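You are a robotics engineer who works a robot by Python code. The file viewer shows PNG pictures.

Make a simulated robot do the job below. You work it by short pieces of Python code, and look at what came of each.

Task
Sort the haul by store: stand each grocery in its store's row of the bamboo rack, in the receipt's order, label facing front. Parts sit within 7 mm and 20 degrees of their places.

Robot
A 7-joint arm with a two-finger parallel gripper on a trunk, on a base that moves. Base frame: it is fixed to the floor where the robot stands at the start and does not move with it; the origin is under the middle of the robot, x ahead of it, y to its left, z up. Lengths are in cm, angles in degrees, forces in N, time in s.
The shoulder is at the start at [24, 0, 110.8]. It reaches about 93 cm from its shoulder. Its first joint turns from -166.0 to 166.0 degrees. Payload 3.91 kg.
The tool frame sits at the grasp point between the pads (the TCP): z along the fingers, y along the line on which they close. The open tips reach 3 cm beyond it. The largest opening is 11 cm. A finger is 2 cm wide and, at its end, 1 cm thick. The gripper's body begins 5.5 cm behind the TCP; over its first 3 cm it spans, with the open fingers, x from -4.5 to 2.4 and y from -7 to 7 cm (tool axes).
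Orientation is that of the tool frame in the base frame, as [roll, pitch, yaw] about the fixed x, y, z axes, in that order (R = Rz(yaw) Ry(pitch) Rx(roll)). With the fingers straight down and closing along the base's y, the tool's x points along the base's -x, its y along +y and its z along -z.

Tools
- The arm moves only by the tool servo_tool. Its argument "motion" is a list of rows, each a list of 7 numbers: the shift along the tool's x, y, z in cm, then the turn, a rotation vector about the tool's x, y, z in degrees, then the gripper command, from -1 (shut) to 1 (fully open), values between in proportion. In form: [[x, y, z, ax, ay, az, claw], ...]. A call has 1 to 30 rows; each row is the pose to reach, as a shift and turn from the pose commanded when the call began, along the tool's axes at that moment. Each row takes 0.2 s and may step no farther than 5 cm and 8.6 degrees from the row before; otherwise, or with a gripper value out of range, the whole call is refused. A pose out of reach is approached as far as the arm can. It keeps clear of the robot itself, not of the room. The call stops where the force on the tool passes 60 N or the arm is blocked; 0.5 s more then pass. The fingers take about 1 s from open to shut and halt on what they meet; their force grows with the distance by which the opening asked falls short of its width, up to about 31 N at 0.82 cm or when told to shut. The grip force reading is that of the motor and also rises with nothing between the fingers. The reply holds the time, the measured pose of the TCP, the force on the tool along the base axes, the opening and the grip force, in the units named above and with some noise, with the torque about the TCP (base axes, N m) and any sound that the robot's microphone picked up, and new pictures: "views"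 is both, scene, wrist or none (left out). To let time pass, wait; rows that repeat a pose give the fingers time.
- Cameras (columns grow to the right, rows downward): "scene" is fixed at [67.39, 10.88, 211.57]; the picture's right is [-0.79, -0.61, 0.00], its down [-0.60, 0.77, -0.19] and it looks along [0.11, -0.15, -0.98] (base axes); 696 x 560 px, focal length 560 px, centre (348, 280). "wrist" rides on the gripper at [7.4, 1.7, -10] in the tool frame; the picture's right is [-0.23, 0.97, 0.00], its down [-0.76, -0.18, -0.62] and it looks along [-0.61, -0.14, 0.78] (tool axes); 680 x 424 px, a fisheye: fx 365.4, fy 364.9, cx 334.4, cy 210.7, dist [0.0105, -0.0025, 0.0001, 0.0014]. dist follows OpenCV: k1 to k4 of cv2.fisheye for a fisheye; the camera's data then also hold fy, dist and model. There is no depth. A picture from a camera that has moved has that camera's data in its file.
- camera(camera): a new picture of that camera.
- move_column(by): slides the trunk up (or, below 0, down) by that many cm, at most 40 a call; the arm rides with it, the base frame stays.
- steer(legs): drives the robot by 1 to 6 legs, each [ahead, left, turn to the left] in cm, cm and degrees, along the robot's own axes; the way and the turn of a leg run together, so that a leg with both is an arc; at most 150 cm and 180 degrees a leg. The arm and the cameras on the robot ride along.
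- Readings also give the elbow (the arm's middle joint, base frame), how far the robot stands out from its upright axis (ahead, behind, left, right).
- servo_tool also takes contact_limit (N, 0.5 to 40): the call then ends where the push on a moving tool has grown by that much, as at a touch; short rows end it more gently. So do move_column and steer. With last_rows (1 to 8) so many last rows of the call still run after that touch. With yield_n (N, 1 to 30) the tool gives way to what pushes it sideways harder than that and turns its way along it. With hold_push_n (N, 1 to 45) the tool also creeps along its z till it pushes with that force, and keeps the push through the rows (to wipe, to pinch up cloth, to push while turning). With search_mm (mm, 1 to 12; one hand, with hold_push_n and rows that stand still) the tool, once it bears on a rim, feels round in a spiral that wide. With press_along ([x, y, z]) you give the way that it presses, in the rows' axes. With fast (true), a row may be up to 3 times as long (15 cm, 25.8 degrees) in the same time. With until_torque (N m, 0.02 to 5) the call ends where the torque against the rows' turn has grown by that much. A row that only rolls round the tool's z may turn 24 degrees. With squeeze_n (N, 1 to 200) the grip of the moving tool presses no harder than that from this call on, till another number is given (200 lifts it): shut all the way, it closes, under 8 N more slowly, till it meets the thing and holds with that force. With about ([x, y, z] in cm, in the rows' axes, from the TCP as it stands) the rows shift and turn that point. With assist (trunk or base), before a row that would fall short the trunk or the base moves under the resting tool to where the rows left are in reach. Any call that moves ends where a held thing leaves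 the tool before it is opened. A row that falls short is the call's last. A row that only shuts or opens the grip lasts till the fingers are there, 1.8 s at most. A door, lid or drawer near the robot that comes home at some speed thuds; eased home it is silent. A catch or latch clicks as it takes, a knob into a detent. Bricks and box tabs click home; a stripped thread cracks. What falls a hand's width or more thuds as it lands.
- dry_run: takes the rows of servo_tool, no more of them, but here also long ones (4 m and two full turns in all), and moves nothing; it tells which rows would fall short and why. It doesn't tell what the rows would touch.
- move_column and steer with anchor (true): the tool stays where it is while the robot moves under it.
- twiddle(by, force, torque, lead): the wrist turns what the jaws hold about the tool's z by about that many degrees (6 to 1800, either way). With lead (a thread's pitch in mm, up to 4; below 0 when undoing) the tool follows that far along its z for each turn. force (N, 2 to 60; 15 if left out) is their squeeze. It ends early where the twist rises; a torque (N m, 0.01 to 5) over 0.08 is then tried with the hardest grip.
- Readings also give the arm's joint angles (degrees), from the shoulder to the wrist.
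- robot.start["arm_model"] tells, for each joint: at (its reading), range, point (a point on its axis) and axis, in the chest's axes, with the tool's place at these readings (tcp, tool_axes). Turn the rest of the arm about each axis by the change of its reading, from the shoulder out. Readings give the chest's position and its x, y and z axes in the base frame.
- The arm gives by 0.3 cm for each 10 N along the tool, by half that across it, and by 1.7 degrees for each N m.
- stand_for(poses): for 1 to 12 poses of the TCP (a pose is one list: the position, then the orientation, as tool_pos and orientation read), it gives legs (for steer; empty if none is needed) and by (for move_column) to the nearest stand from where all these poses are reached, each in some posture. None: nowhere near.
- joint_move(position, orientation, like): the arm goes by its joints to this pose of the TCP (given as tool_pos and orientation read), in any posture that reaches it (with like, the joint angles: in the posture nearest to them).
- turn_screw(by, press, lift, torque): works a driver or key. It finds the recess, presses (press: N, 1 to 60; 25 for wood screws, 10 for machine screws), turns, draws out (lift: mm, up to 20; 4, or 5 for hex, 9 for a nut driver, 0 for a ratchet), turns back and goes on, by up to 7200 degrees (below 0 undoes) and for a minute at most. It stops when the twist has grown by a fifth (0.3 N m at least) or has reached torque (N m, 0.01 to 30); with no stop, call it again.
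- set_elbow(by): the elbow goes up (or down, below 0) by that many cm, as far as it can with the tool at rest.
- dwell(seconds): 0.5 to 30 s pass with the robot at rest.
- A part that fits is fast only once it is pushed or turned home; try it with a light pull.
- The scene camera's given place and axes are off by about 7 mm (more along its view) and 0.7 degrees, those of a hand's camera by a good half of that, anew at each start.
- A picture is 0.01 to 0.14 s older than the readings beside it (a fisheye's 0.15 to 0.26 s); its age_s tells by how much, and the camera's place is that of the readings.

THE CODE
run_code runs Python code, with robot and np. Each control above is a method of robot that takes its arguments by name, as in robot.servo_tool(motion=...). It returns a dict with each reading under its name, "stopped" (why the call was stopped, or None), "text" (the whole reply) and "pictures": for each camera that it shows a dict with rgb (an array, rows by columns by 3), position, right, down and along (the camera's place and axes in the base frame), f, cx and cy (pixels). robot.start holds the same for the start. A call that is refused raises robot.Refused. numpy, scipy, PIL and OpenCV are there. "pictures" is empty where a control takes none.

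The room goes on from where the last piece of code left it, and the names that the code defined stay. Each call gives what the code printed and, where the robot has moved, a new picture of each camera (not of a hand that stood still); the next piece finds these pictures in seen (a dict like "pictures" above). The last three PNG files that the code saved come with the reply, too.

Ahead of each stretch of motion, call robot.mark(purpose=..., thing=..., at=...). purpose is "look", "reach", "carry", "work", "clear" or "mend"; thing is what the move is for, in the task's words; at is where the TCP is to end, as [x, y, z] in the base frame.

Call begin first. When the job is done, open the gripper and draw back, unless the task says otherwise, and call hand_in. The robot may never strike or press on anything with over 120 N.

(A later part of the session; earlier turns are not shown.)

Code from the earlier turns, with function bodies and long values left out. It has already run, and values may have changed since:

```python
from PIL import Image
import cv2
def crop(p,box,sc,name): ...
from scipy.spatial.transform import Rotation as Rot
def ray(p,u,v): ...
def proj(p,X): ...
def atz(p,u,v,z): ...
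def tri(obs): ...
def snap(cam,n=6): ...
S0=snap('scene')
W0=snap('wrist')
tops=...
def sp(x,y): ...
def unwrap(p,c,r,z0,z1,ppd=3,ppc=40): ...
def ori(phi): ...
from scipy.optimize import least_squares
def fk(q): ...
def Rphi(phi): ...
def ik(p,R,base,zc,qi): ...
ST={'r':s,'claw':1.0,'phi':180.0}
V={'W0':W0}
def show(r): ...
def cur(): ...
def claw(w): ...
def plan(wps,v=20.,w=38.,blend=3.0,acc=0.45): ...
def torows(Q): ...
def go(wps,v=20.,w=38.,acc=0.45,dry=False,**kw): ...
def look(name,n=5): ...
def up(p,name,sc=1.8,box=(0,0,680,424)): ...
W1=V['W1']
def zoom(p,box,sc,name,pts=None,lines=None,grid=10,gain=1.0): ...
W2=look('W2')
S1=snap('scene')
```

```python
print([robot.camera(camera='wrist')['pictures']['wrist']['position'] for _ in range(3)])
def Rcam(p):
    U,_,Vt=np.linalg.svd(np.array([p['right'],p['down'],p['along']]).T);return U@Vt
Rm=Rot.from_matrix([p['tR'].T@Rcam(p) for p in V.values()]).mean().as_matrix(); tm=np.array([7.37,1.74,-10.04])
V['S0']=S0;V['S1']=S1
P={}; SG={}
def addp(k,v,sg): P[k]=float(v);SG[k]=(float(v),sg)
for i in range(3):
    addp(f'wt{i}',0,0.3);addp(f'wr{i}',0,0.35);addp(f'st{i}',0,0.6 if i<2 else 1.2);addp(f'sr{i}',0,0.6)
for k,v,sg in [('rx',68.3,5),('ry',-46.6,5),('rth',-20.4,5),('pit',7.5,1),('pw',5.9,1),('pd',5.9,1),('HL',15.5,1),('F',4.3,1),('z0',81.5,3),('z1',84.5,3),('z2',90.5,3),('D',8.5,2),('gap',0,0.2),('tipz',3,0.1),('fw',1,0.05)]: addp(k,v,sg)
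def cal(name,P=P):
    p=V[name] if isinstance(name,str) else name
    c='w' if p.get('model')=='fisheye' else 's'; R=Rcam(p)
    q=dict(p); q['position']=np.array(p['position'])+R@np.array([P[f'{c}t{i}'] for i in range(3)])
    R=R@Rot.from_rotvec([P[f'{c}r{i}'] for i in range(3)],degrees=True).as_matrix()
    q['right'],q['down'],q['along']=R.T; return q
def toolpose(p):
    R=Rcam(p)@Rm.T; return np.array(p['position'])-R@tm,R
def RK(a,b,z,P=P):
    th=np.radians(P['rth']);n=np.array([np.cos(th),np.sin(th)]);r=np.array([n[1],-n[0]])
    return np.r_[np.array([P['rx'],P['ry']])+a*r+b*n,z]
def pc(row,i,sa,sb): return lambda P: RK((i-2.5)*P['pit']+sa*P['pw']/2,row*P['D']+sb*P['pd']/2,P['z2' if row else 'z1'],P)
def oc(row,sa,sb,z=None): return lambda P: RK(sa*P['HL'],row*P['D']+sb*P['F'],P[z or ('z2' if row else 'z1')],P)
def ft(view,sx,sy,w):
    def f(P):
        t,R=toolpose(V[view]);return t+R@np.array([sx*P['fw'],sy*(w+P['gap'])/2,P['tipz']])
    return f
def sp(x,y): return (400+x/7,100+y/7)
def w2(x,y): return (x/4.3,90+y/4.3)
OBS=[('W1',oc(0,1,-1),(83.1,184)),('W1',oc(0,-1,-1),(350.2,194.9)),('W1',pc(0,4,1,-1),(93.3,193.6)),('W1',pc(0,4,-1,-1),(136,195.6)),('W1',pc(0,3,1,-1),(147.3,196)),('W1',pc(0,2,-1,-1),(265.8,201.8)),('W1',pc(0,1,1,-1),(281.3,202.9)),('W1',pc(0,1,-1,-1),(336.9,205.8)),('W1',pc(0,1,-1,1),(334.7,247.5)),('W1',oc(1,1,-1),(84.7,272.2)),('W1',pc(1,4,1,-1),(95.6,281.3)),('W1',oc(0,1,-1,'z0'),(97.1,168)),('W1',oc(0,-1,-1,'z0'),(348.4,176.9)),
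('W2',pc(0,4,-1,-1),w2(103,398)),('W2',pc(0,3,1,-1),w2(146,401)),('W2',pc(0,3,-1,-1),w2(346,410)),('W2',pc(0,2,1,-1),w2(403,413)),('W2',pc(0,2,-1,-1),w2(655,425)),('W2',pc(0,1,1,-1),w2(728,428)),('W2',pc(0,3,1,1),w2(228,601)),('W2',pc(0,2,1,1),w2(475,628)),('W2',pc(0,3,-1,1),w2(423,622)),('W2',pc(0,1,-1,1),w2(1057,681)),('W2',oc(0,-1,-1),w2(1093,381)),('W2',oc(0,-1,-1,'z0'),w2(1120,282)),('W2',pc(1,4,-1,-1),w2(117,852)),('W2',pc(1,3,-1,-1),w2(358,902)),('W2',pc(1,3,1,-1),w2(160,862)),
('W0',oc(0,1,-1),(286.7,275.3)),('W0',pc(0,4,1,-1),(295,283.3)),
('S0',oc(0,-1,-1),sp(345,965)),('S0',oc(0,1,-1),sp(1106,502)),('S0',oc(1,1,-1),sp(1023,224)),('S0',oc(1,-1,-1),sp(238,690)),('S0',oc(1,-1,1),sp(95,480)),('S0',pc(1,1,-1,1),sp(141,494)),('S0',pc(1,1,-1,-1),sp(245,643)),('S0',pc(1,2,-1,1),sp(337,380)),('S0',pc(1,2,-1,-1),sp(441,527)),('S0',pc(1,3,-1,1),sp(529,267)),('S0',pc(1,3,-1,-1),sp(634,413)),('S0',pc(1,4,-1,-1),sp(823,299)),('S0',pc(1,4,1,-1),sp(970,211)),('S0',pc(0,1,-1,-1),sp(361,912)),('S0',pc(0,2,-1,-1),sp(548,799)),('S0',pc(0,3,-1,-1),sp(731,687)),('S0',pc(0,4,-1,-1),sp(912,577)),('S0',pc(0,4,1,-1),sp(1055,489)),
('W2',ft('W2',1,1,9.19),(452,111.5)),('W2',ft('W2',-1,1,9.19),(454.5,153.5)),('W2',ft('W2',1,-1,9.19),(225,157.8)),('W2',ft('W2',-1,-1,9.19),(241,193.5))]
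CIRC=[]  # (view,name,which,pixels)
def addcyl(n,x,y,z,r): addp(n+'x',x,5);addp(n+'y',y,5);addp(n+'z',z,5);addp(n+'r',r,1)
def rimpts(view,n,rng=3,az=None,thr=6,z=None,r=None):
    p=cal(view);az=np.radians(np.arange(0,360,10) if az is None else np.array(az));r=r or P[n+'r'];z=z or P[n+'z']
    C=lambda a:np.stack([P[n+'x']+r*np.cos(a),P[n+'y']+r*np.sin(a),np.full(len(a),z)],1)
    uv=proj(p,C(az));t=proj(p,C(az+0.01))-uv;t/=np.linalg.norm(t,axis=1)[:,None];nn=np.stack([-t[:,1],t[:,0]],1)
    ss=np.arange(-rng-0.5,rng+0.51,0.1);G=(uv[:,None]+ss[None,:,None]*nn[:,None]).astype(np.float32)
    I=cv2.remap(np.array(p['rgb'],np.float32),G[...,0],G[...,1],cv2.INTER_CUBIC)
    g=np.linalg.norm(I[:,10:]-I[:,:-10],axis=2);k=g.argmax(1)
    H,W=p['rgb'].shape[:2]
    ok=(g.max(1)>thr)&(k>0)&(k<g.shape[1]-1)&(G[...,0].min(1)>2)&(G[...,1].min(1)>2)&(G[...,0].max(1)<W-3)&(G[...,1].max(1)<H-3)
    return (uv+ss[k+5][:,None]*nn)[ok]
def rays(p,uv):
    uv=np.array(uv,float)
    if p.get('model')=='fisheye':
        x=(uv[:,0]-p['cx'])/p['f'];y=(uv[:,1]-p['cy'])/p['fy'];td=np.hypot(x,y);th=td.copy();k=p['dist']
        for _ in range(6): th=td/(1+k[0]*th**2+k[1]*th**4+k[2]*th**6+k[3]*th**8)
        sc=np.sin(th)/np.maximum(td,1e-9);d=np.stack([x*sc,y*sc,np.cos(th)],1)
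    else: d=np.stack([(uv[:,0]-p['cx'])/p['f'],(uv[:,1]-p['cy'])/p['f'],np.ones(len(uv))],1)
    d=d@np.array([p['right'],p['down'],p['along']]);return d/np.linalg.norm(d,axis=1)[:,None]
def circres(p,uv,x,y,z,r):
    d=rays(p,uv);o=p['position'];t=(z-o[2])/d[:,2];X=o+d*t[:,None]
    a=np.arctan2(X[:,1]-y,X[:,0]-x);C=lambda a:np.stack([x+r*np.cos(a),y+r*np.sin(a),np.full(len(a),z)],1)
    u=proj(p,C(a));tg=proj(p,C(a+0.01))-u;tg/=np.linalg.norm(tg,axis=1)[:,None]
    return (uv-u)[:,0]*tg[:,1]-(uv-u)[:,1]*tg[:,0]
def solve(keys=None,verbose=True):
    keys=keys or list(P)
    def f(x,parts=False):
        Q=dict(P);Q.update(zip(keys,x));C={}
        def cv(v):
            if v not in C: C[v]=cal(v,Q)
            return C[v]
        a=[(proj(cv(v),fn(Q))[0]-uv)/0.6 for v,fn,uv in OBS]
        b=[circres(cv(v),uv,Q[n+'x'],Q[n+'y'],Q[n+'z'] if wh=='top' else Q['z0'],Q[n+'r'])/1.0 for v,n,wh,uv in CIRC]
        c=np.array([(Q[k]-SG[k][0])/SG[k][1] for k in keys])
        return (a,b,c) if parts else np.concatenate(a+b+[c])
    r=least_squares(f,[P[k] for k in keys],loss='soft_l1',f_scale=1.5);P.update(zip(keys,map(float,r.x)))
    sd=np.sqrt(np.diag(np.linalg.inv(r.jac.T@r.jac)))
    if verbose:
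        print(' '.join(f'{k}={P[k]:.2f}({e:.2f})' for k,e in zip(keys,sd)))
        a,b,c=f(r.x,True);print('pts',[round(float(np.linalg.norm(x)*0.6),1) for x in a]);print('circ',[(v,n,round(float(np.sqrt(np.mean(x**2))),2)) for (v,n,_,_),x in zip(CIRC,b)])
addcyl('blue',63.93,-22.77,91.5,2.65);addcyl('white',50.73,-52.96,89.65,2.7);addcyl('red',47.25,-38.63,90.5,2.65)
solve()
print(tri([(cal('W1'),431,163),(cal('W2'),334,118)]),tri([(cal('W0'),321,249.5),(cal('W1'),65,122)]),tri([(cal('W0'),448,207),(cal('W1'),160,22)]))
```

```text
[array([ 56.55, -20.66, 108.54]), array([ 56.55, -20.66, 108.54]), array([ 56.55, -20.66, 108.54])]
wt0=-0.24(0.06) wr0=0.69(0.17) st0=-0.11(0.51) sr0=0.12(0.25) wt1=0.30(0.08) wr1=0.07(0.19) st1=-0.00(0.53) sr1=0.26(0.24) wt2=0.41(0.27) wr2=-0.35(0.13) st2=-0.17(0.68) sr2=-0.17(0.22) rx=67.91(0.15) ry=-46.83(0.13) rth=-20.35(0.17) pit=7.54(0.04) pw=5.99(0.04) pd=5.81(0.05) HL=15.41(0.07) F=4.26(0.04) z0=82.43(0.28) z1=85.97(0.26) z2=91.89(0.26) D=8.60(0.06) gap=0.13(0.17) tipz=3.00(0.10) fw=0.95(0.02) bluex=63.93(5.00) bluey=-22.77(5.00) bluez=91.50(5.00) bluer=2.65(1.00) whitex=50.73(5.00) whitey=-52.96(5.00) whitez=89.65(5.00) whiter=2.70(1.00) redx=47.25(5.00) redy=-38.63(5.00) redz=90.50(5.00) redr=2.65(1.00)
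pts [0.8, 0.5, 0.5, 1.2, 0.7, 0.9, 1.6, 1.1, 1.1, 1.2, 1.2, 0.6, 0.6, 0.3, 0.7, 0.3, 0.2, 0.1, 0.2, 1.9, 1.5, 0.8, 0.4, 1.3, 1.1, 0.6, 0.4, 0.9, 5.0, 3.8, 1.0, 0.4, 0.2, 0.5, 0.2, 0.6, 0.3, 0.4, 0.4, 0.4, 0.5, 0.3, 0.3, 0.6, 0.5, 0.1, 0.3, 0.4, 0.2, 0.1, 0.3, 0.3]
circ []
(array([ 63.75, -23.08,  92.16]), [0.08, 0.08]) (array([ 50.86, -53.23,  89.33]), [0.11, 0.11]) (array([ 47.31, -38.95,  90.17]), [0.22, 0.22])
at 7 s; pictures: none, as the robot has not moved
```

```python
g0=cv2.cvtColor(S0['rgb'].astype(np.float32),cv2.COLOR_RGB2GRAY);g1=cv2.cvtColor(S1['rgb'].astype(np.float32),cv2.COLOR_RGB2GRAY)
for n,(x0,y0,x1,y1) in {'rack':(420,140,540,205),'towel':(475,65,550,125),'board':(150,130,250,220)}.items(): print(n,cv2.phaseCorrelate(g0[y0:y1,x0:x1].copy(),g1[y0:y1,x0:x1].copy()))
P.update(bluex=63.75,bluey=-23.08,bluez=92.16,whitex=50.86,whitey=-53.23,whitez=89.33,redx=47.31,redy=-38.95,redz=90.17)
def setc(lst,rng=3):
    global CIRC
    for v,n,wh,az in lst:
        CIRC=[c for c in CIRC if c[:3]!=(v,n,wh)]
        uv=rimpts(v,n,rng,az,z=None if wh=='top' else P['z0'])
        if len(uv): CIRC.append((v,n,wh,uv))
L=[('W1','blue','top',np.arange(175,400,10)),('W2','blue','top',None),('S0','blue','top',np.arange(180,360,10)),('W0','white','top',np.arange(-110,75,10)),('W1','white','top',np.arange(-180,0,10)),('S0','white','top',np.arange(170,340,10)),('W0','red','top',None),('W1','red','top',None),('S1','red','top',None)]
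for rng in (4,2.5,2):
    setc(L,rng);solve(verbose=rng==2)
def ring(v,n,z=None,r=None):
    a=np.radians(np.arange(0,361,5));r=r or P[n+'r'];return proj(cal(v),np.stack([P[n+'x']+r*np.cos(a),P[n+'y']+r*np.sin(a),np.full(len(a),z or P[n+'z'])],1))
def showc(lst,name,size=400):
    ims=[]
    for v,n in lst:
        Ls=[ring(v,n),ring(v,n,P['z0'])];A=np.vstack(Ls);c=(A.min(0)+A.max(0))/2;h=np.ptp(A,axis=0).max()/2+8
        pts=[u for c_ in CIRC if c_[:2]==(v,n) for u in c_[3]]
        ims.append(cv2.resize(zoom(V[v],(c[0]-h,c[1]-h,c[0]+h,c[1]+h),size/2/h,None,pts,Ls,grid=20,gain=1.3),(size,size)))
    while len(ims)%3: ims.append(ims[0]*0)
    Image.fromarray(np.vstack([np.hstack(ims[i:i+3]) for i in range(0,len(ims),3)])).save(name)
showc([l[:2] for l in L],'a.png')
```

```text
rack ((0.019716943843221202, 0.029738015126881123), 0.9397387548729226)
towel ((0.5205672034503408, 0.023467605509623013), 0.9999958019521501)
board ((0.014933802960349851, 0.0016987821404015335), 0.9978633836110433)
wt0=-0.26(0.04) wr0=0.77(0.14) st0=-0.01(0.45) sr0=0.17(0.22) wt1=0.30(0.08) wr1=0.06(0.12) st1=0.07(0.48) sr1=0.18(0.22) wt2=0.42(0.27) wr2=0.08(0.09) st2=-0.34(0.49) sr2=0.17(0.13) rx=67.76(0.14) ry=-46.82(0.10) rth=-20.80(0.13) pit=7.54(0.03) pw=5.99(0.04) pd=5.80(0.05) HL=15.41(0.06) F=4.23(0.04) z0=82.30(0.29) z1=85.86(0.26) z2=91.76(0.26) D=8.59(0.06) gap=0.13(0.17) tipz=3.01(0.10) fw=0.95(0.03) bluex=63.60(0.13) bluey=-23.03(0.04) bluez=92.72(0.26) bluer=2.56(0.02) whitex=50.63(0.15) whitey=-53.27(0.07) whitez=89.73(0.26) whiter=2.65(0.05) redx=47.14(0.13) redy=-38.90(0.06) redz=90.31(0.24) redr=2.64(0.02)
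pts [1.0, 0.4, 0.7, 1.3, 0.7, 1.0, 1.7, 1.4, 1.6, 1.4, 1.4, 0.8, 0.8, 0.4, 0.5, 0.2, 0.0, 0.1, 0.2, 1.6, 1.4, 0.7, 0.5, 1.4, 1.2, 0.5, 0.3, 0.8, 4.7, 3.4, 1.0, 0.4, 0.4, 0.3, 0.1, 0.7, 0.4, 0.4, 0.5, 0.5, 0.5, 0.3, 0.1, 0.6, 0.6, 0.2, 0.2, 0.3, 0.7, 0.8, 0.6, 1.3]
circ [('W1', 'blue', 0.65), ('W2', 'blue', 0.69), ('S0', 'blue', 0.2), ('W0', 'white', 0.74), ('W1', 'white', 0.87), ('S0', 'white', 0.32), ('W0', 'red', 0.93), ('W1', 'red', 1.02), ('S1', 'red', 0.8)]
at 7 s; pictures: a.png
```

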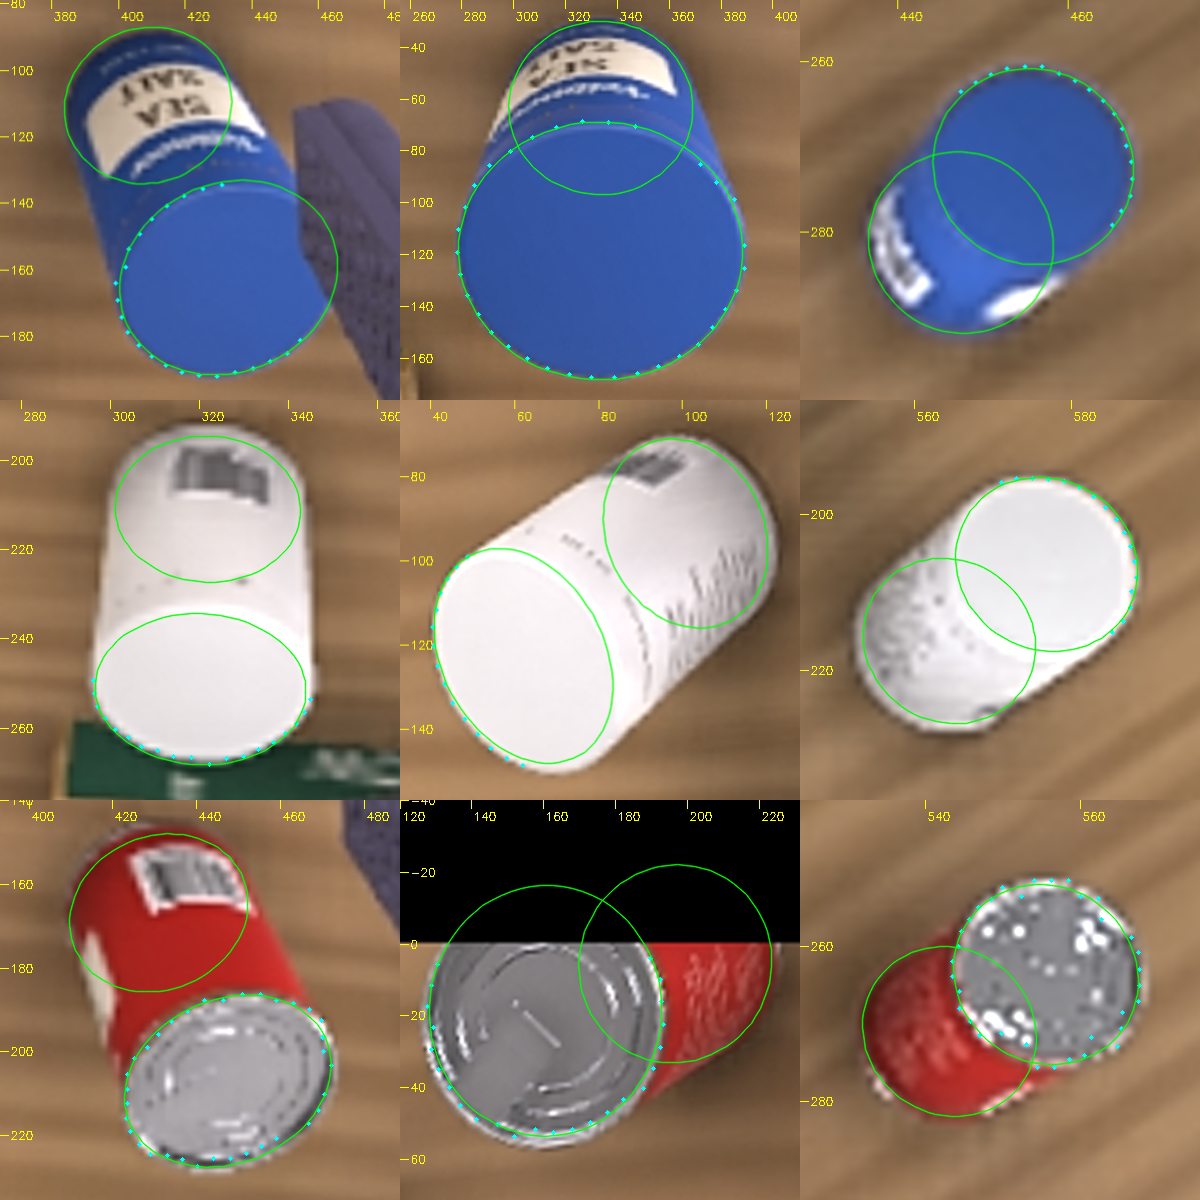

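```python
def seg(v,A,B): return proj(cal(v),np.linspace(A,B,12))
def racklines(v):
    Ls=[]
    for row in (0,1):
        for i in (1,2,3,4):
            c=[pc(row,i,*x)(P) for x in[(-1,-1),(1,-1),(1,1),(-1,1),(-1,-1)]]
            Ls+=[seg(v,c[k],c[k+1]) for k in range(4)]
        Ls.append(seg(v,oc(row,-1,-1)(P),oc(row,1,-1)(P)))
        for sa in(-1,1):Ls.append(seg(v,oc(row,sa,-1)(P),oc(row,sa,1)(P)))
    Ls.append(seg(v,oc(0,-1,-1,'z0')(P),oc(0,1,-1,'z0')(P)))
    return Ls
A=zoom(W0,(270,230,430,310),8,None,lines=racklines('W0'))
B=zoom(W1,(60,150,380,310),4,None,lines=racklines('W1'),gain=1.3)
Image.fromarray(np.vstack([A,B])).save('a.png')
zoom(W2,(0,140,300,330),4.3,'b.png',lines=racklines('W2'),gain=1.3)
def unw(v,n,ppc=25): return unwrap(cal(v),(P[n+'x'],P[n+'y']),P[n+'r'],P['z0']-0.5,P[n+'z']+0.3,ppc=ppc)
Image.fromarray(np.vstack([unw(v,'blue') for v in('W1','W2','S0')])).save('c.png')
```

```text
at 7 s; pictures: a.png, b.png, c.png
```

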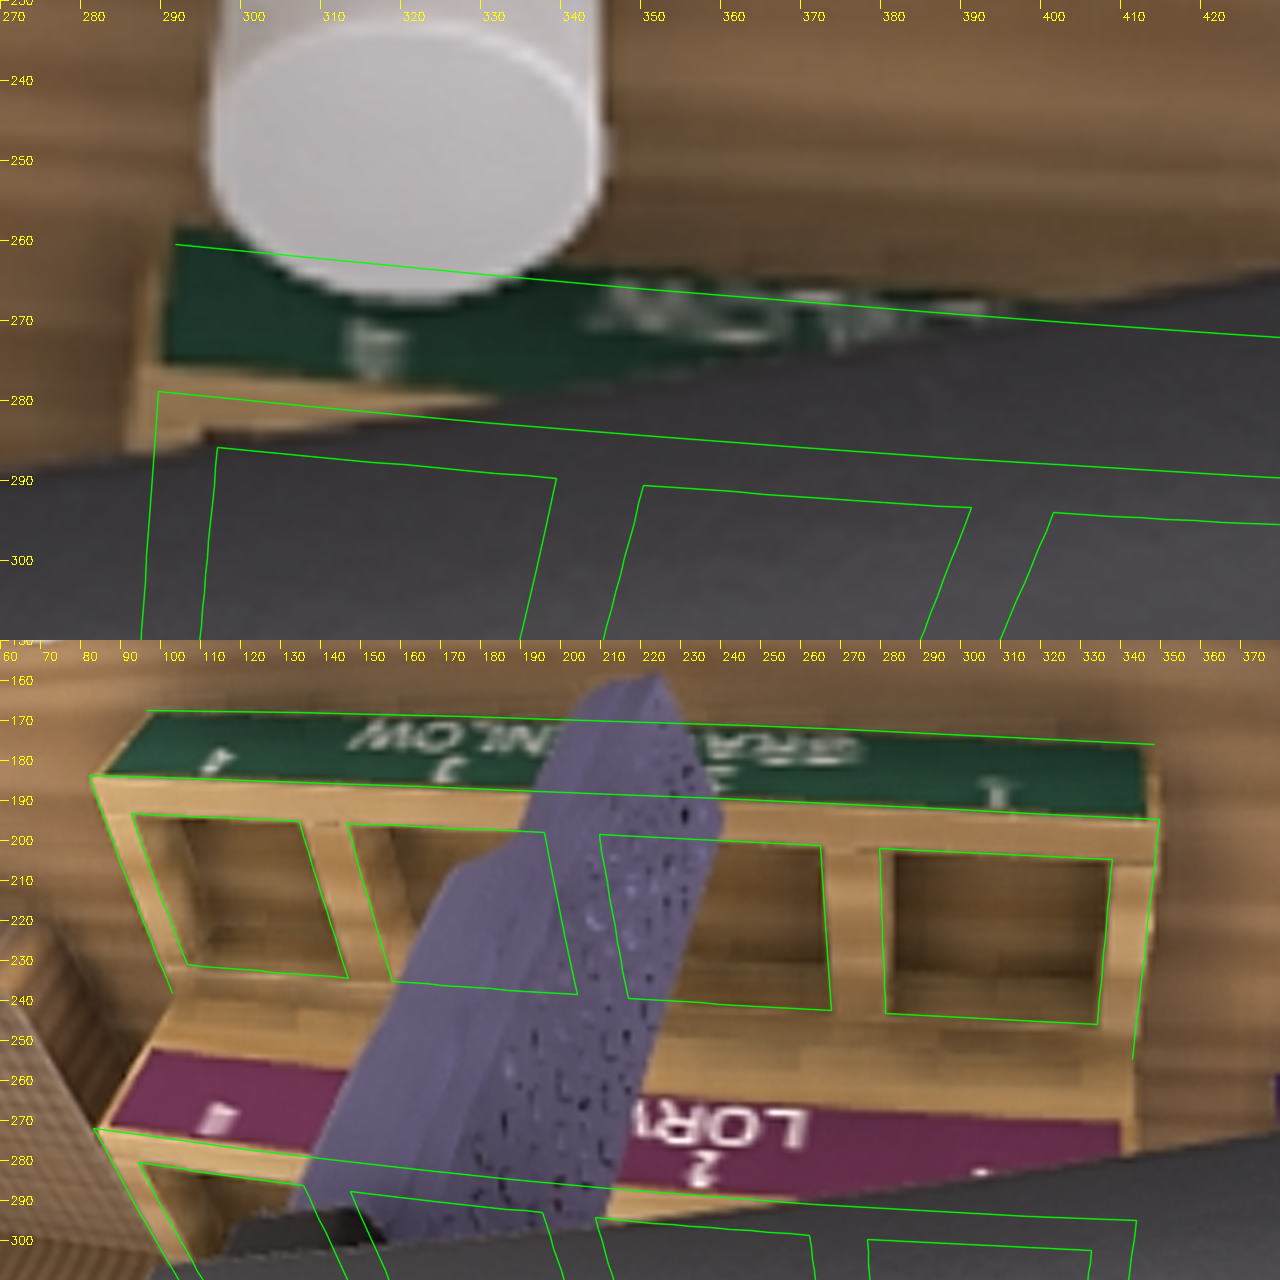

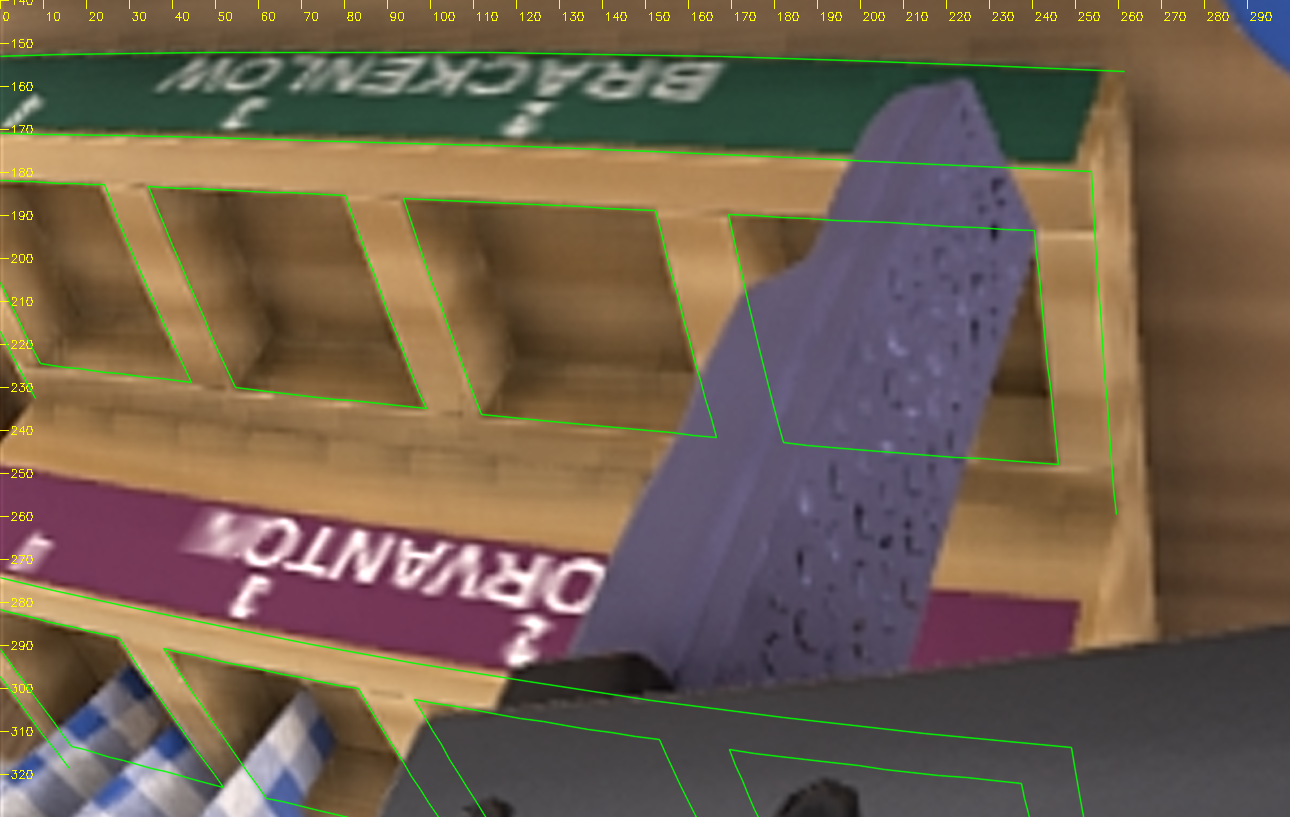

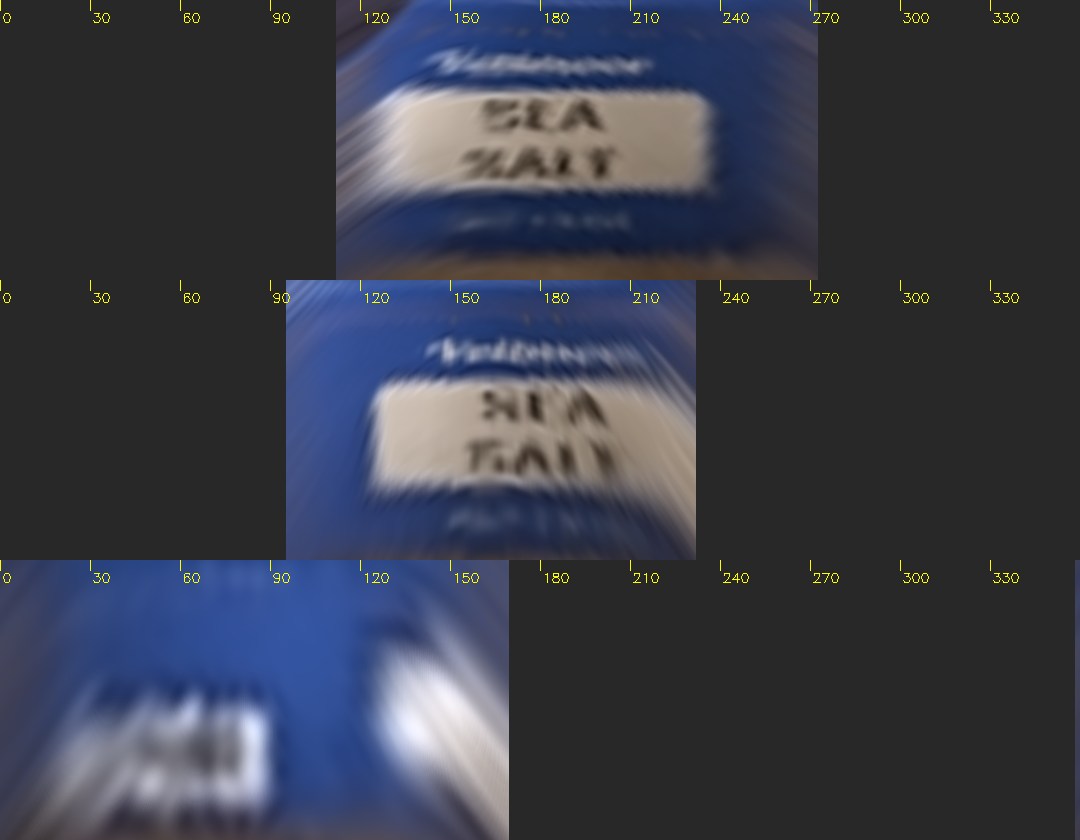

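```python
_cal0=cal
def cal(name,P=P):
    q=_cal0(name,P)
    if isinstance(name,str) and name+'_t0' in P:
        q['position']=q['position']+np.array([P[f'{name}_t{i}'] for i in range(3)])
        R=Rot.from_rotvec([P[f'{name}_r{i}'] for i in range(3)],degrees=True).as_matrix()@np.array([q['right'],q['down'],q['along']]).T
        q['right'],q['down'],q['along']=R.T
    return q
def addview(n):
    for i in range(3): addp(f'{n}_t{i}',0,0.07);addp(f'{n}_r{i}',0,0.12)
V['F']=W2
OBS=[(('F',)+o[1:]) if i>=len(OBS)-4 else o for i,o in enumerate(OBS)]
for n in('W0','W1','W2'): addview(n)
solve()
print([RK((i-2.5)*P['pit'],0,P['z1']) for i in (1,2,3,4)])
t,R=toolpose(W2);c=cal('F')
for uv in [(452,111.5),(461,109.5),(475,111),(490,126),(498,138),(515,141),(550,185),(583,228)]:
    o,d=ray(c,*uv);o=R.T@(o-t);d=R.T@d;print(uv,o+d*(0.8-o[0])/d[0])
th=np.radians(P['rth']);nrm=np.array([np.cos(th),np.sin(th),0])
for v,uv in [('W2',(238,232)),('W2',(140,226)),('W1',(310,234))]:
    o,d=ray(cal(v),*uv);print('floor',o+d*((RK(0,P['pd']/2,0)-o)@nrm)/(d@nrm))
```

```text
wt0=-0.32(0.05) wr0=0.14(0.22) st0=0.33(0.50) sr0=0.09(0.23) wt1=0.16(0.09) wr1=0.34(0.17) st1=-0.09(0.49) sr1=-0.14(0.24) wt2=0.35(0.26) wr2=-0.14(0.12) st2=-1.50(0.64) sr2=0.11(0.18) rx=68.07(0.19) ry=-46.89(0.12) rth=-20.65(0.18) pit=7.56(0.03) pw=6.01(0.04) pd=5.89(0.05) HL=15.46(0.07) F=4.34(0.05) z0=82.32(0.30) z1=85.83(0.28) z2=91.82(0.28) D=8.59(0.06) gap=0.16(0.17) tipz=3.00(0.10) fw=0.96(0.02) bluex=63.75(0.17) bluey=-23.02(0.07) bluez=92.52(0.27) bluer=2.59(0.02) whitex=50.83(0.17) whitey=-53.05(0.12) whitez=90.02(0.28) whiter=2.74(0.05) redx=47.20(0.15) redy=-38.79(0.08) redz=90.71(0.26) redr=2.62(0.02) W0_t0=0.02(0.07) W0_r0=0.01(0.11) W0_t1=0.01(0.07) W0_r1=-0.12(0.13) W0_t2=0.02(0.07) W0_r2=0.07(0.12)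 W1_t0=-0.08(0.07) W1_r0=-0.01(0.09) W1_t1=-0.01(0.06) W1_r1=0.17(0.13) W1_t2=-0.01(0.06) W1_r2=-0.10(0.10) W2_t0=0.05(0.07) W2_r0=0.07(0.11) W2_t1=0.00(0.06) W2_r1=-0.01(0.11) W2_t2=-0.02(0.06) W2_r2=0.02(0.10)
pts [0.3, 0.4, 0.3, 0.4, 0.4, 0.2, 0.9, 1.5, 0.9, 0.7, 0.4, 0.4, 0.7, 0.4, 0.3, 0.7, 0.5, 0.3, 0.3, 1.5, 1.3, 0.6, 0.5, 1.0, 0.5, 0.1, 0.3, 0.4, 0.9, 0.3, 1.2, 0.3, 0.5, 0.4, 0.4, 0.6, 0.3, 0.3, 0.5, 0.2, 0.6, 0.5, 0.2, 0.6, 0.7, 0.4, 0.4, 0.2, 0.1, 0.3, 0.1, 0.5]
circ [('W1', 'blue', 0.43), ('W2', 'blue', 0.63), ('S0', 'blue', 0.21), ('W0', 'white', 0.33), ('W1', 'white', 0.23), ('S0', 'white', 0.13), ('W0', 'red', 0.84), ('W1', 'red', 1.02), ('S1', 'red', 0.82)]
[array([ 72.07, -36.28,  85.83]), array([ 69.41, -43.35,  85.83]), array([ 66.74, -50.42,  85.83]), array([ 64.07, -57.5 ,  85.83])]
(452, 111.5) [0.8  4.76 3.33]
(461, 109.5) [0.8  5.16 3.38]
(475, 111) [0.8  5.65 3.05]
(490, 126) [0.8  5.75 1.63]
(498, 138) [0.8  5.69 0.7 ]
(515, 141) [0.8  6.18 0.33]
(550, 185) [ 0.8   6.18 -2.29]
(583, 228) [ 0.8   6.23 -4.17]
floor [ 75.5  -35.53  83.85]
floor [ 71.97 -44.9   84.06]
floor [ 74.87 -37.2   83.88]
at 7 s; pictures: none, as the robot has not moved
```

```python
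FR=180+P['rth']
def grip(c=-1,**kw):
    r=robot.servo_tool(motion=[[0,0,0,0,0,0,c]],**kw);ST['r']=r;ST['claw']=c;show(r);return r
def pocket(row,i): return RK((i-2.5)*P['pit'],row*P['D'],0)[:2]
robot.mark(purpose='reach',thing='sea salt',at=[63.75,-23.02,91.5])
go([(63.75,-23.02,91.5,180.5,claw(7.5))],v=12)
r=grip(-1,squeeze_n=20)
if 4.7<r['grip_width']<5.6:
    look('G_blue',3)
    x,y=pocket(0,1)
    robot.mark(purpose='carry',thing='sea salt',at=[x,y,93.2])
    go([(63.75,-23.02,98,178,-1),(x,y,98,FR,-1),(x,y,96.2,FR,-1)],v=16)
    p=look('H_blue'); up(p,'a.png')
```

```text
{'t': 8.6, 'stopped': None, 'tool_pos': [63.69, -22.76, 91.38], 'orientation': [-180.0, -0.1, -179.6], 'contact_force': [-1.0, -1.3, 0.7], 'grip_width': 7.48, 'grip_force': 0.0, 'joint angles': [-67.3, 92.2, 89.4, 122.0, 87.7, 89.4, 107.9], 'elbow': [49.16, 10.22, 112.07]}
["joints allow a turn about the tool's z of: [60.0, -280.0]"]
{'t': 10.0, 'stopped': None, 'tool_pos': [63.69, -22.79, 91.39], 'orientation': [-180.0, -0.1, -179.6], 'contact_force': [0.8, 0.0, 1.1], 'grip_width': 5.26, 'grip_force': 18.6, 'joint angles': [-67.3, 92.2, 89.4, 122.0, 87.7, 89.4, 107.9], 'elbow': [48.95, 10.0, 112.35]}
['mean force: [0.05, -0.09, 0.39]', "joints allow a turn about the tool's z of: [60.0, -280.0]"]
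{'t': 12.3, 'stopped': None, 'tool_pos': [72.05, -36.38, 96.45], 'orientation': [-179.8, -0.1, 159.6], 'contact_force': [0.7, 0.4, -2.3], 'grip_width': 5.26, 'grip_force': 18.3, 'joint angles': [-41.8, 95.7, 86.4, 95.9, 83.8, 92.8, 129.0], 'elbow': [57.32, -3.79, 114.66]}
["joints allow a turn about the tool's z of: [40.0, -310.0]"]
at 12 s; pictures: scene, wrist, a.png
```

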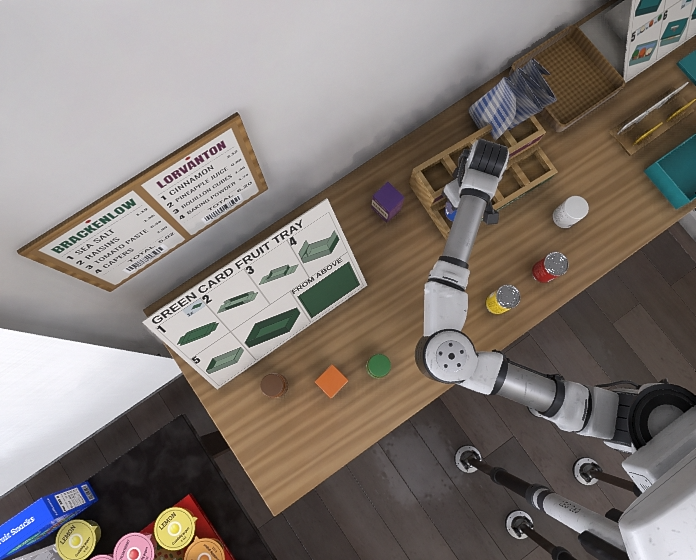

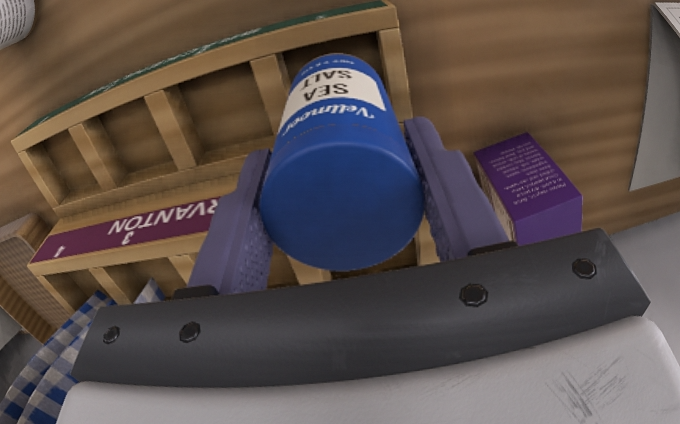

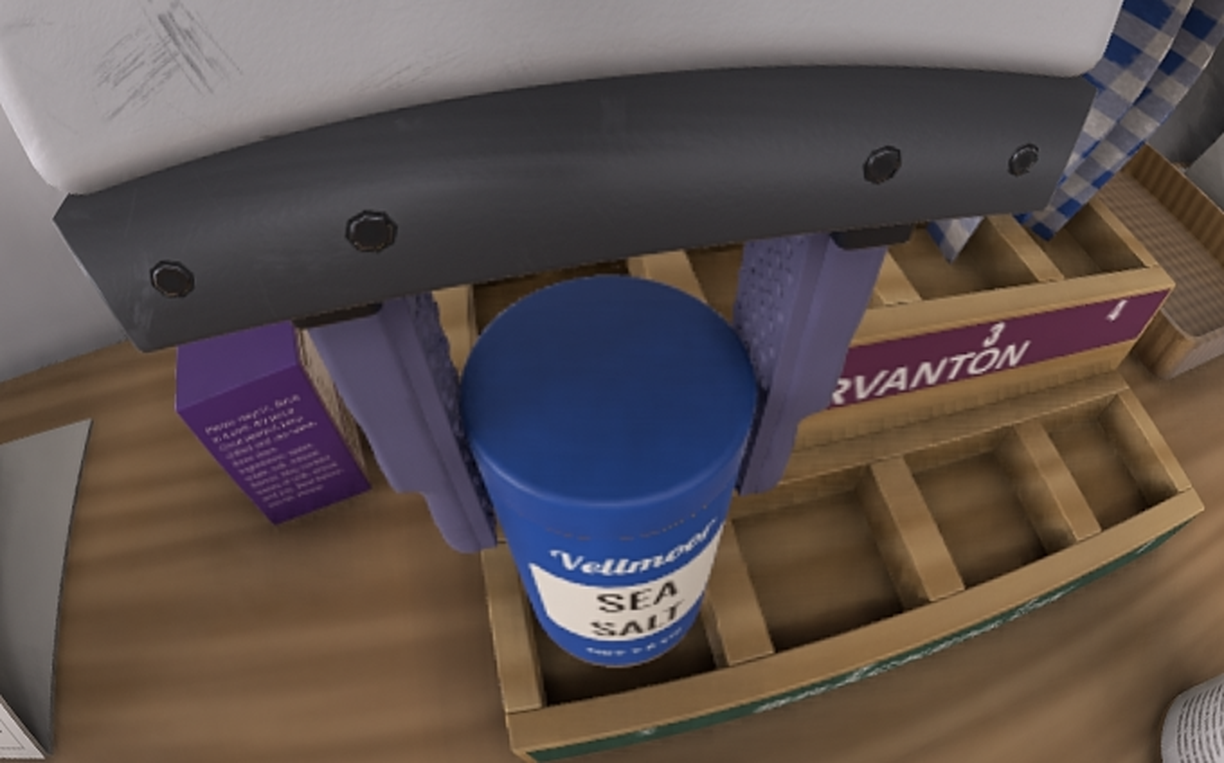

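```python
def held(v,n,r,ztop,az=None,rng=(6,3,2)):
    """fit top rim of held cylinder in view v"""
    t,R=toolpose(V[v]);k='h'+n
    P.update({k+'x':t[0],k+'y':t[1],k+'z':ztop,k+'r':r})
    for g in rng:
        uv=rimpts(v,k,g,az)
        o=least_squares(lambda x:circres(cal(v),uv,*x,r),[P[k+c] for c in 'xyz'],loss='soft_l1')
        P.update({k+c:float(a) for c,a in zip('xyz',o.x)})
    out=np.array([P.pop(k+c) for c in 'xyzr'])
    print('held',out,'in tool',R.T@(out[:3]-t),'tool',t,'rms',np.sqrt(np.mean(o.fun**2)))
    return out
def circ(v,x,y,z,r):
    a=np.radians(np.arange(0,361,5));return proj(cal(v),np.stack([x+r*np.cos(a),y+r*np.sin(a),np.full(len(a),z)],1))
h=held('H_blue','blue',2.62,97.5)
zoom(V['H_blue'],(0,0,450,330),2.9,'a.png',lines=racklines('H_blue')+[circ('H_blue',*h),circ('H_blue',h[0],h[1],h[2]-10.3,2.62)],gain=1.3,grid=20)
```

```text
held [ 72.23 -36.51  97.2    2.62] in tool [-0.08 -0.04 -0.86] tool [ 72.17 -36.45  96.34] rms 0.9128616798452248
at 12 s; pictures: a.png
```

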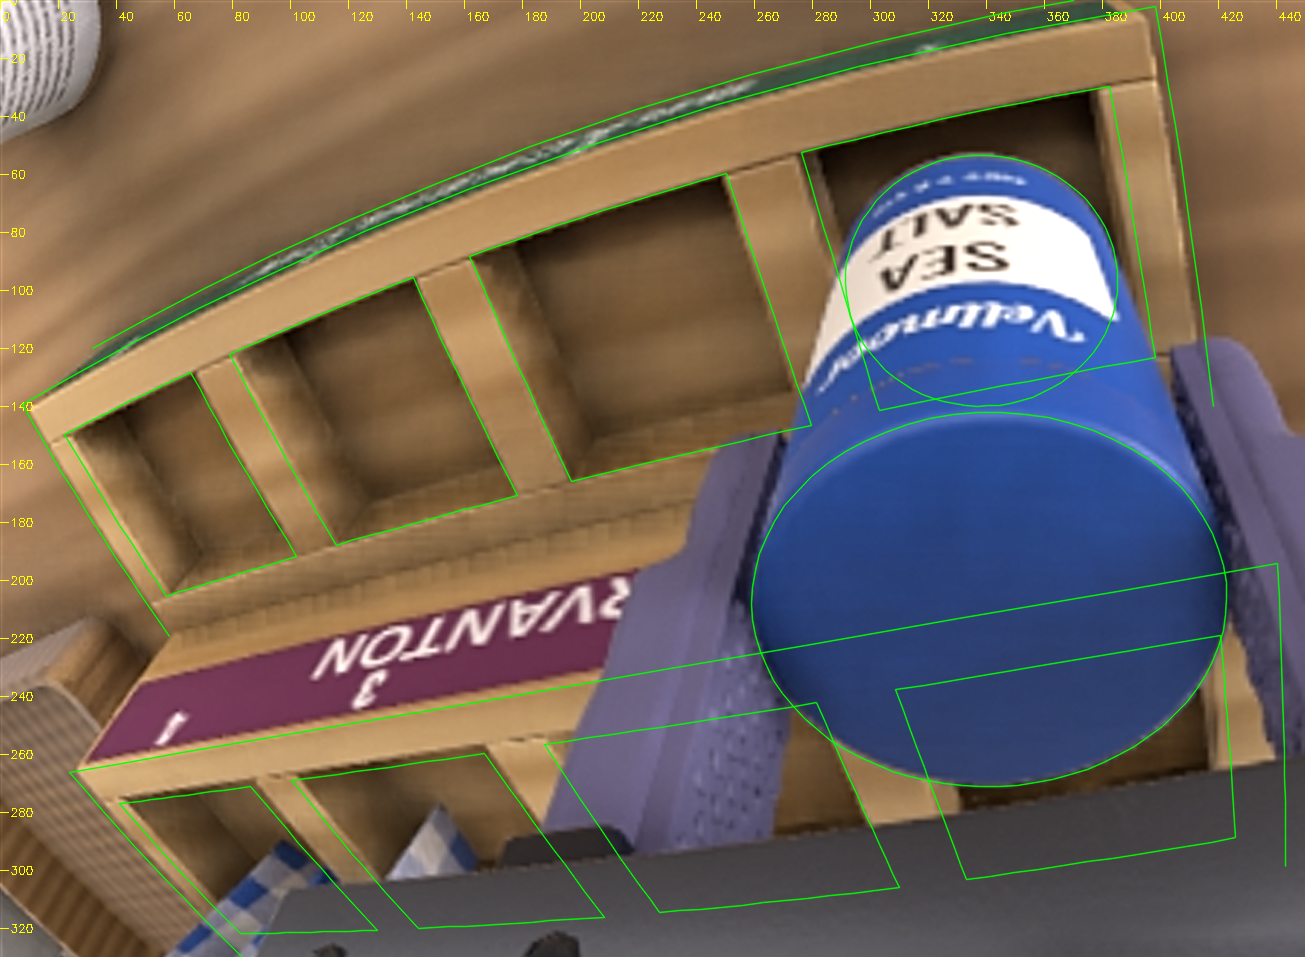

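```python
z_=lambda x,y:(x/2.9,y/2.9)
N=[(oc(0,1,-1),(28,404)),(pc(0,4,1,-1),(66,436)),(pc(0,4,-1,-1),(194,373)),(pc(0,4,1,1),(168,596)),(pc(0,4,-1,1),(297,557)),(pc(0,3,1,-1),(232,354)),(pc(0,3,-1,-1),(414,278)),(pc(0,3,1,1),(337,544)),(pc(0,3,-1,1),(517,495)),(pc(0,2,1,-1),(471,258)),(pc(0,2,-1,-1),(724,175)),(pc(0,2,1,1),(571,481)),(pc(0,1,1,-1),(798,154)),(pc(0,1,-1,-1),(1092,90)),(oc(0,-1,-1),(1146,17)),(oc(1,1,-1),(69,771)),(pc(1,4,1,-1),(117,801)),(pc(1,4,-1,-1),(252,783)),(pc(1,3,-1,-1),(486,751))]
OBS+=[('H_blue',f,z_(*uv)) for f,uv in N];addview('H_blue');solve()
def toR(X):
    th=np.radians(P['rth']);n=np.array([np.cos(th),np.sin(th)]);r=np.array([n[1],-n[0]]);d=np.array(X[:2])-[P['rx'],P['ry']];return np.array([d@r,d@n])
for f,uv in N[:15]: print(toR(f(P)),toR(atz(cal('H_blue'),*z_(*uv),P['z1'])))
h=held('H_blue','blue',2.62,97.3);print(toR(h),toR(pocket(0,1)),pocket(0,1)-h[:2])
print('towel',tri([(cal('S0'),495.5,139.5),(cal('W2'),71,300),(cal('H_blue'),152,277.5)]))
zoom(V['H_blue'],(250,0,430,150),7,'a.png',gain=1.5)
zoom(V['H_blue'],(460,120,600,260),7,'b.png',gain=1.5)
```

```text
wt0=-0.35(0.04) wr0=0.39(0.19) st0=0.37(0.50) sr0=0.02(0.22) wt1=0.24(0.08) wr1=0.42(0.13) st1=-0.22(0.48) sr1=-0.18(0.23) wt2=0.26(0.25) wr2=-0.04(0.12) st2=-1.83(0.56) sr2=0.16(0.16) rx=68.05(0.14) ry=-46.95(0.09) rth=-20.76(0.15) pit=7.58(0.03) pw=6.02(0.03) pd=5.92(0.03) HL=15.50(0.06) F=4.32(0.03) z0=82.08(0.27) z1=85.65(0.25) z2=91.67(0.25) D=8.62(0.05) gap=0.22(0.16) tipz=3.01(0.10) fw=0.96(0.02) bluex=63.73(0.14) bluey=-23.00(0.07) bluez=92.48(0.26) bluer=2.60(0.02) whitex=50.73(0.14) whitey=-53.08(0.10) whitez=89.94(0.26) whiter=2.75(0.05) redx=47.12(0.13) redy=-38.79(0.08) redz=90.70(0.25) redr=2.62(0.02) W0_t0=0.01(0.07) W0_r0=-0.03(0.11) W0_t1=-0.01(0.07) W0_r1=-0.10(0.12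) W0_t2=0.03(0.07) W0_r2=0.02(0.11) W1_t0=-0.06(0.07) W1_r0=-0.03(0.09) W1_t1=-0.03(0.06) W1_r1=0.16(0.13) W1_t2=-0.05(0.06) W1_r2=-0.12(0.09) W2_t0=0.05(0.06) W2_r0=0.11(0.11) W2_t1=0.00(0.06) W2_r1=-0.03(0.10) W2_t2=-0.07(0.07) W2_r2=0.02(0.09) H_blue_t0=-0.00(0.06) H_blue_r0=0.09(0.11) H_blue_t1=0.06(0.06) H_blue_r1=0.01(0.11) H_blue_t2=0.09(0.08) H_blue_r2=0.01(0.09)
pts [0.1, 0.5, 0.3, 0.3, 0.4, 0.1, 1.0, 1.2, 1.0, 0.8, 0.5, 0.2, 0.4, 0.3, 0.4, 0.5, 0.5, 0.4, 0.3, 1.5, 1.3, 0.7, 0.7, 1.1, 0.6, 0.2, 0.5, 0.2, 0.8, 0.5, 1.2, 0.3, 0.5, 0.3, 0.3, 0.6, 0.3, 0.3, 0.5, 0.2, 0.6, 0.5, 0.1, 0.7, 0.7, 0.4, 0.3, 0.1, 0.2, 0.5, 0.1, 0.8, 1.1, 0.8, 0.5, 0.3, 0.4, 0.2, 0.2, 0.2, 0.1, 0.2, 0.4, 0.2, 0.7, 3.0, 1.2, 0.6, 1.0, 0.3, 0.9]
circ [('W1', 'blue', 0.45), ('W2', 'blue', 0.65), ('S0', 'blue', 0.22), ('W0', 'white', 0.34), ('W1', 'white', 0.23), ('S0', 'white', 0.14), ('W0', 'red', 0.84), ('W1', 'red', 1.02), ('S1', 'red', 0.82)]
[15.5  -4.32] [15.34 -4.32]
[14.38 -2.96] [14.47 -2.92]
[ 8.35 -2.96] [ 8.33 -2.93]
[14.38  2.96] [14.37  2.98]
[8.35 2.96] [8.39 2.99]
[ 6.8  -2.96] [ 6.79 -2.97]
[ 0.78 -2.96] [ 0.78 -2.98]
[6.8  2.96] [6.79 2.95]
[0.78 2.96] [0.77 2.95]
[-0.78 -2.96] [-0.79 -2.95]
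[-6.8  -2.96] [-6.81 -2.98]
[-0.78  2.96] [-0.79  2.95]
[-8.35 -2.96] [-8.37 -3.  ]
[-14.38  -2.96] [-14.21  -2.99]
[-15.5   -4.32] [-15.49  -4.25]
held [ 72.11 -36.41  97.43   2.62] in tool [ 0.07  0.01 -1.09] tool [ 72.17 -36.45  96.34] rms 0.9737910660814406
[-11.3    0.07] [-11.36   0.  ] [-0.04  0.08]
towel (array([ 74.98, -55.56,  89.31]), [0.08, 0.09, 0.11])
at 12 s; pictures: a.png, b.png
```

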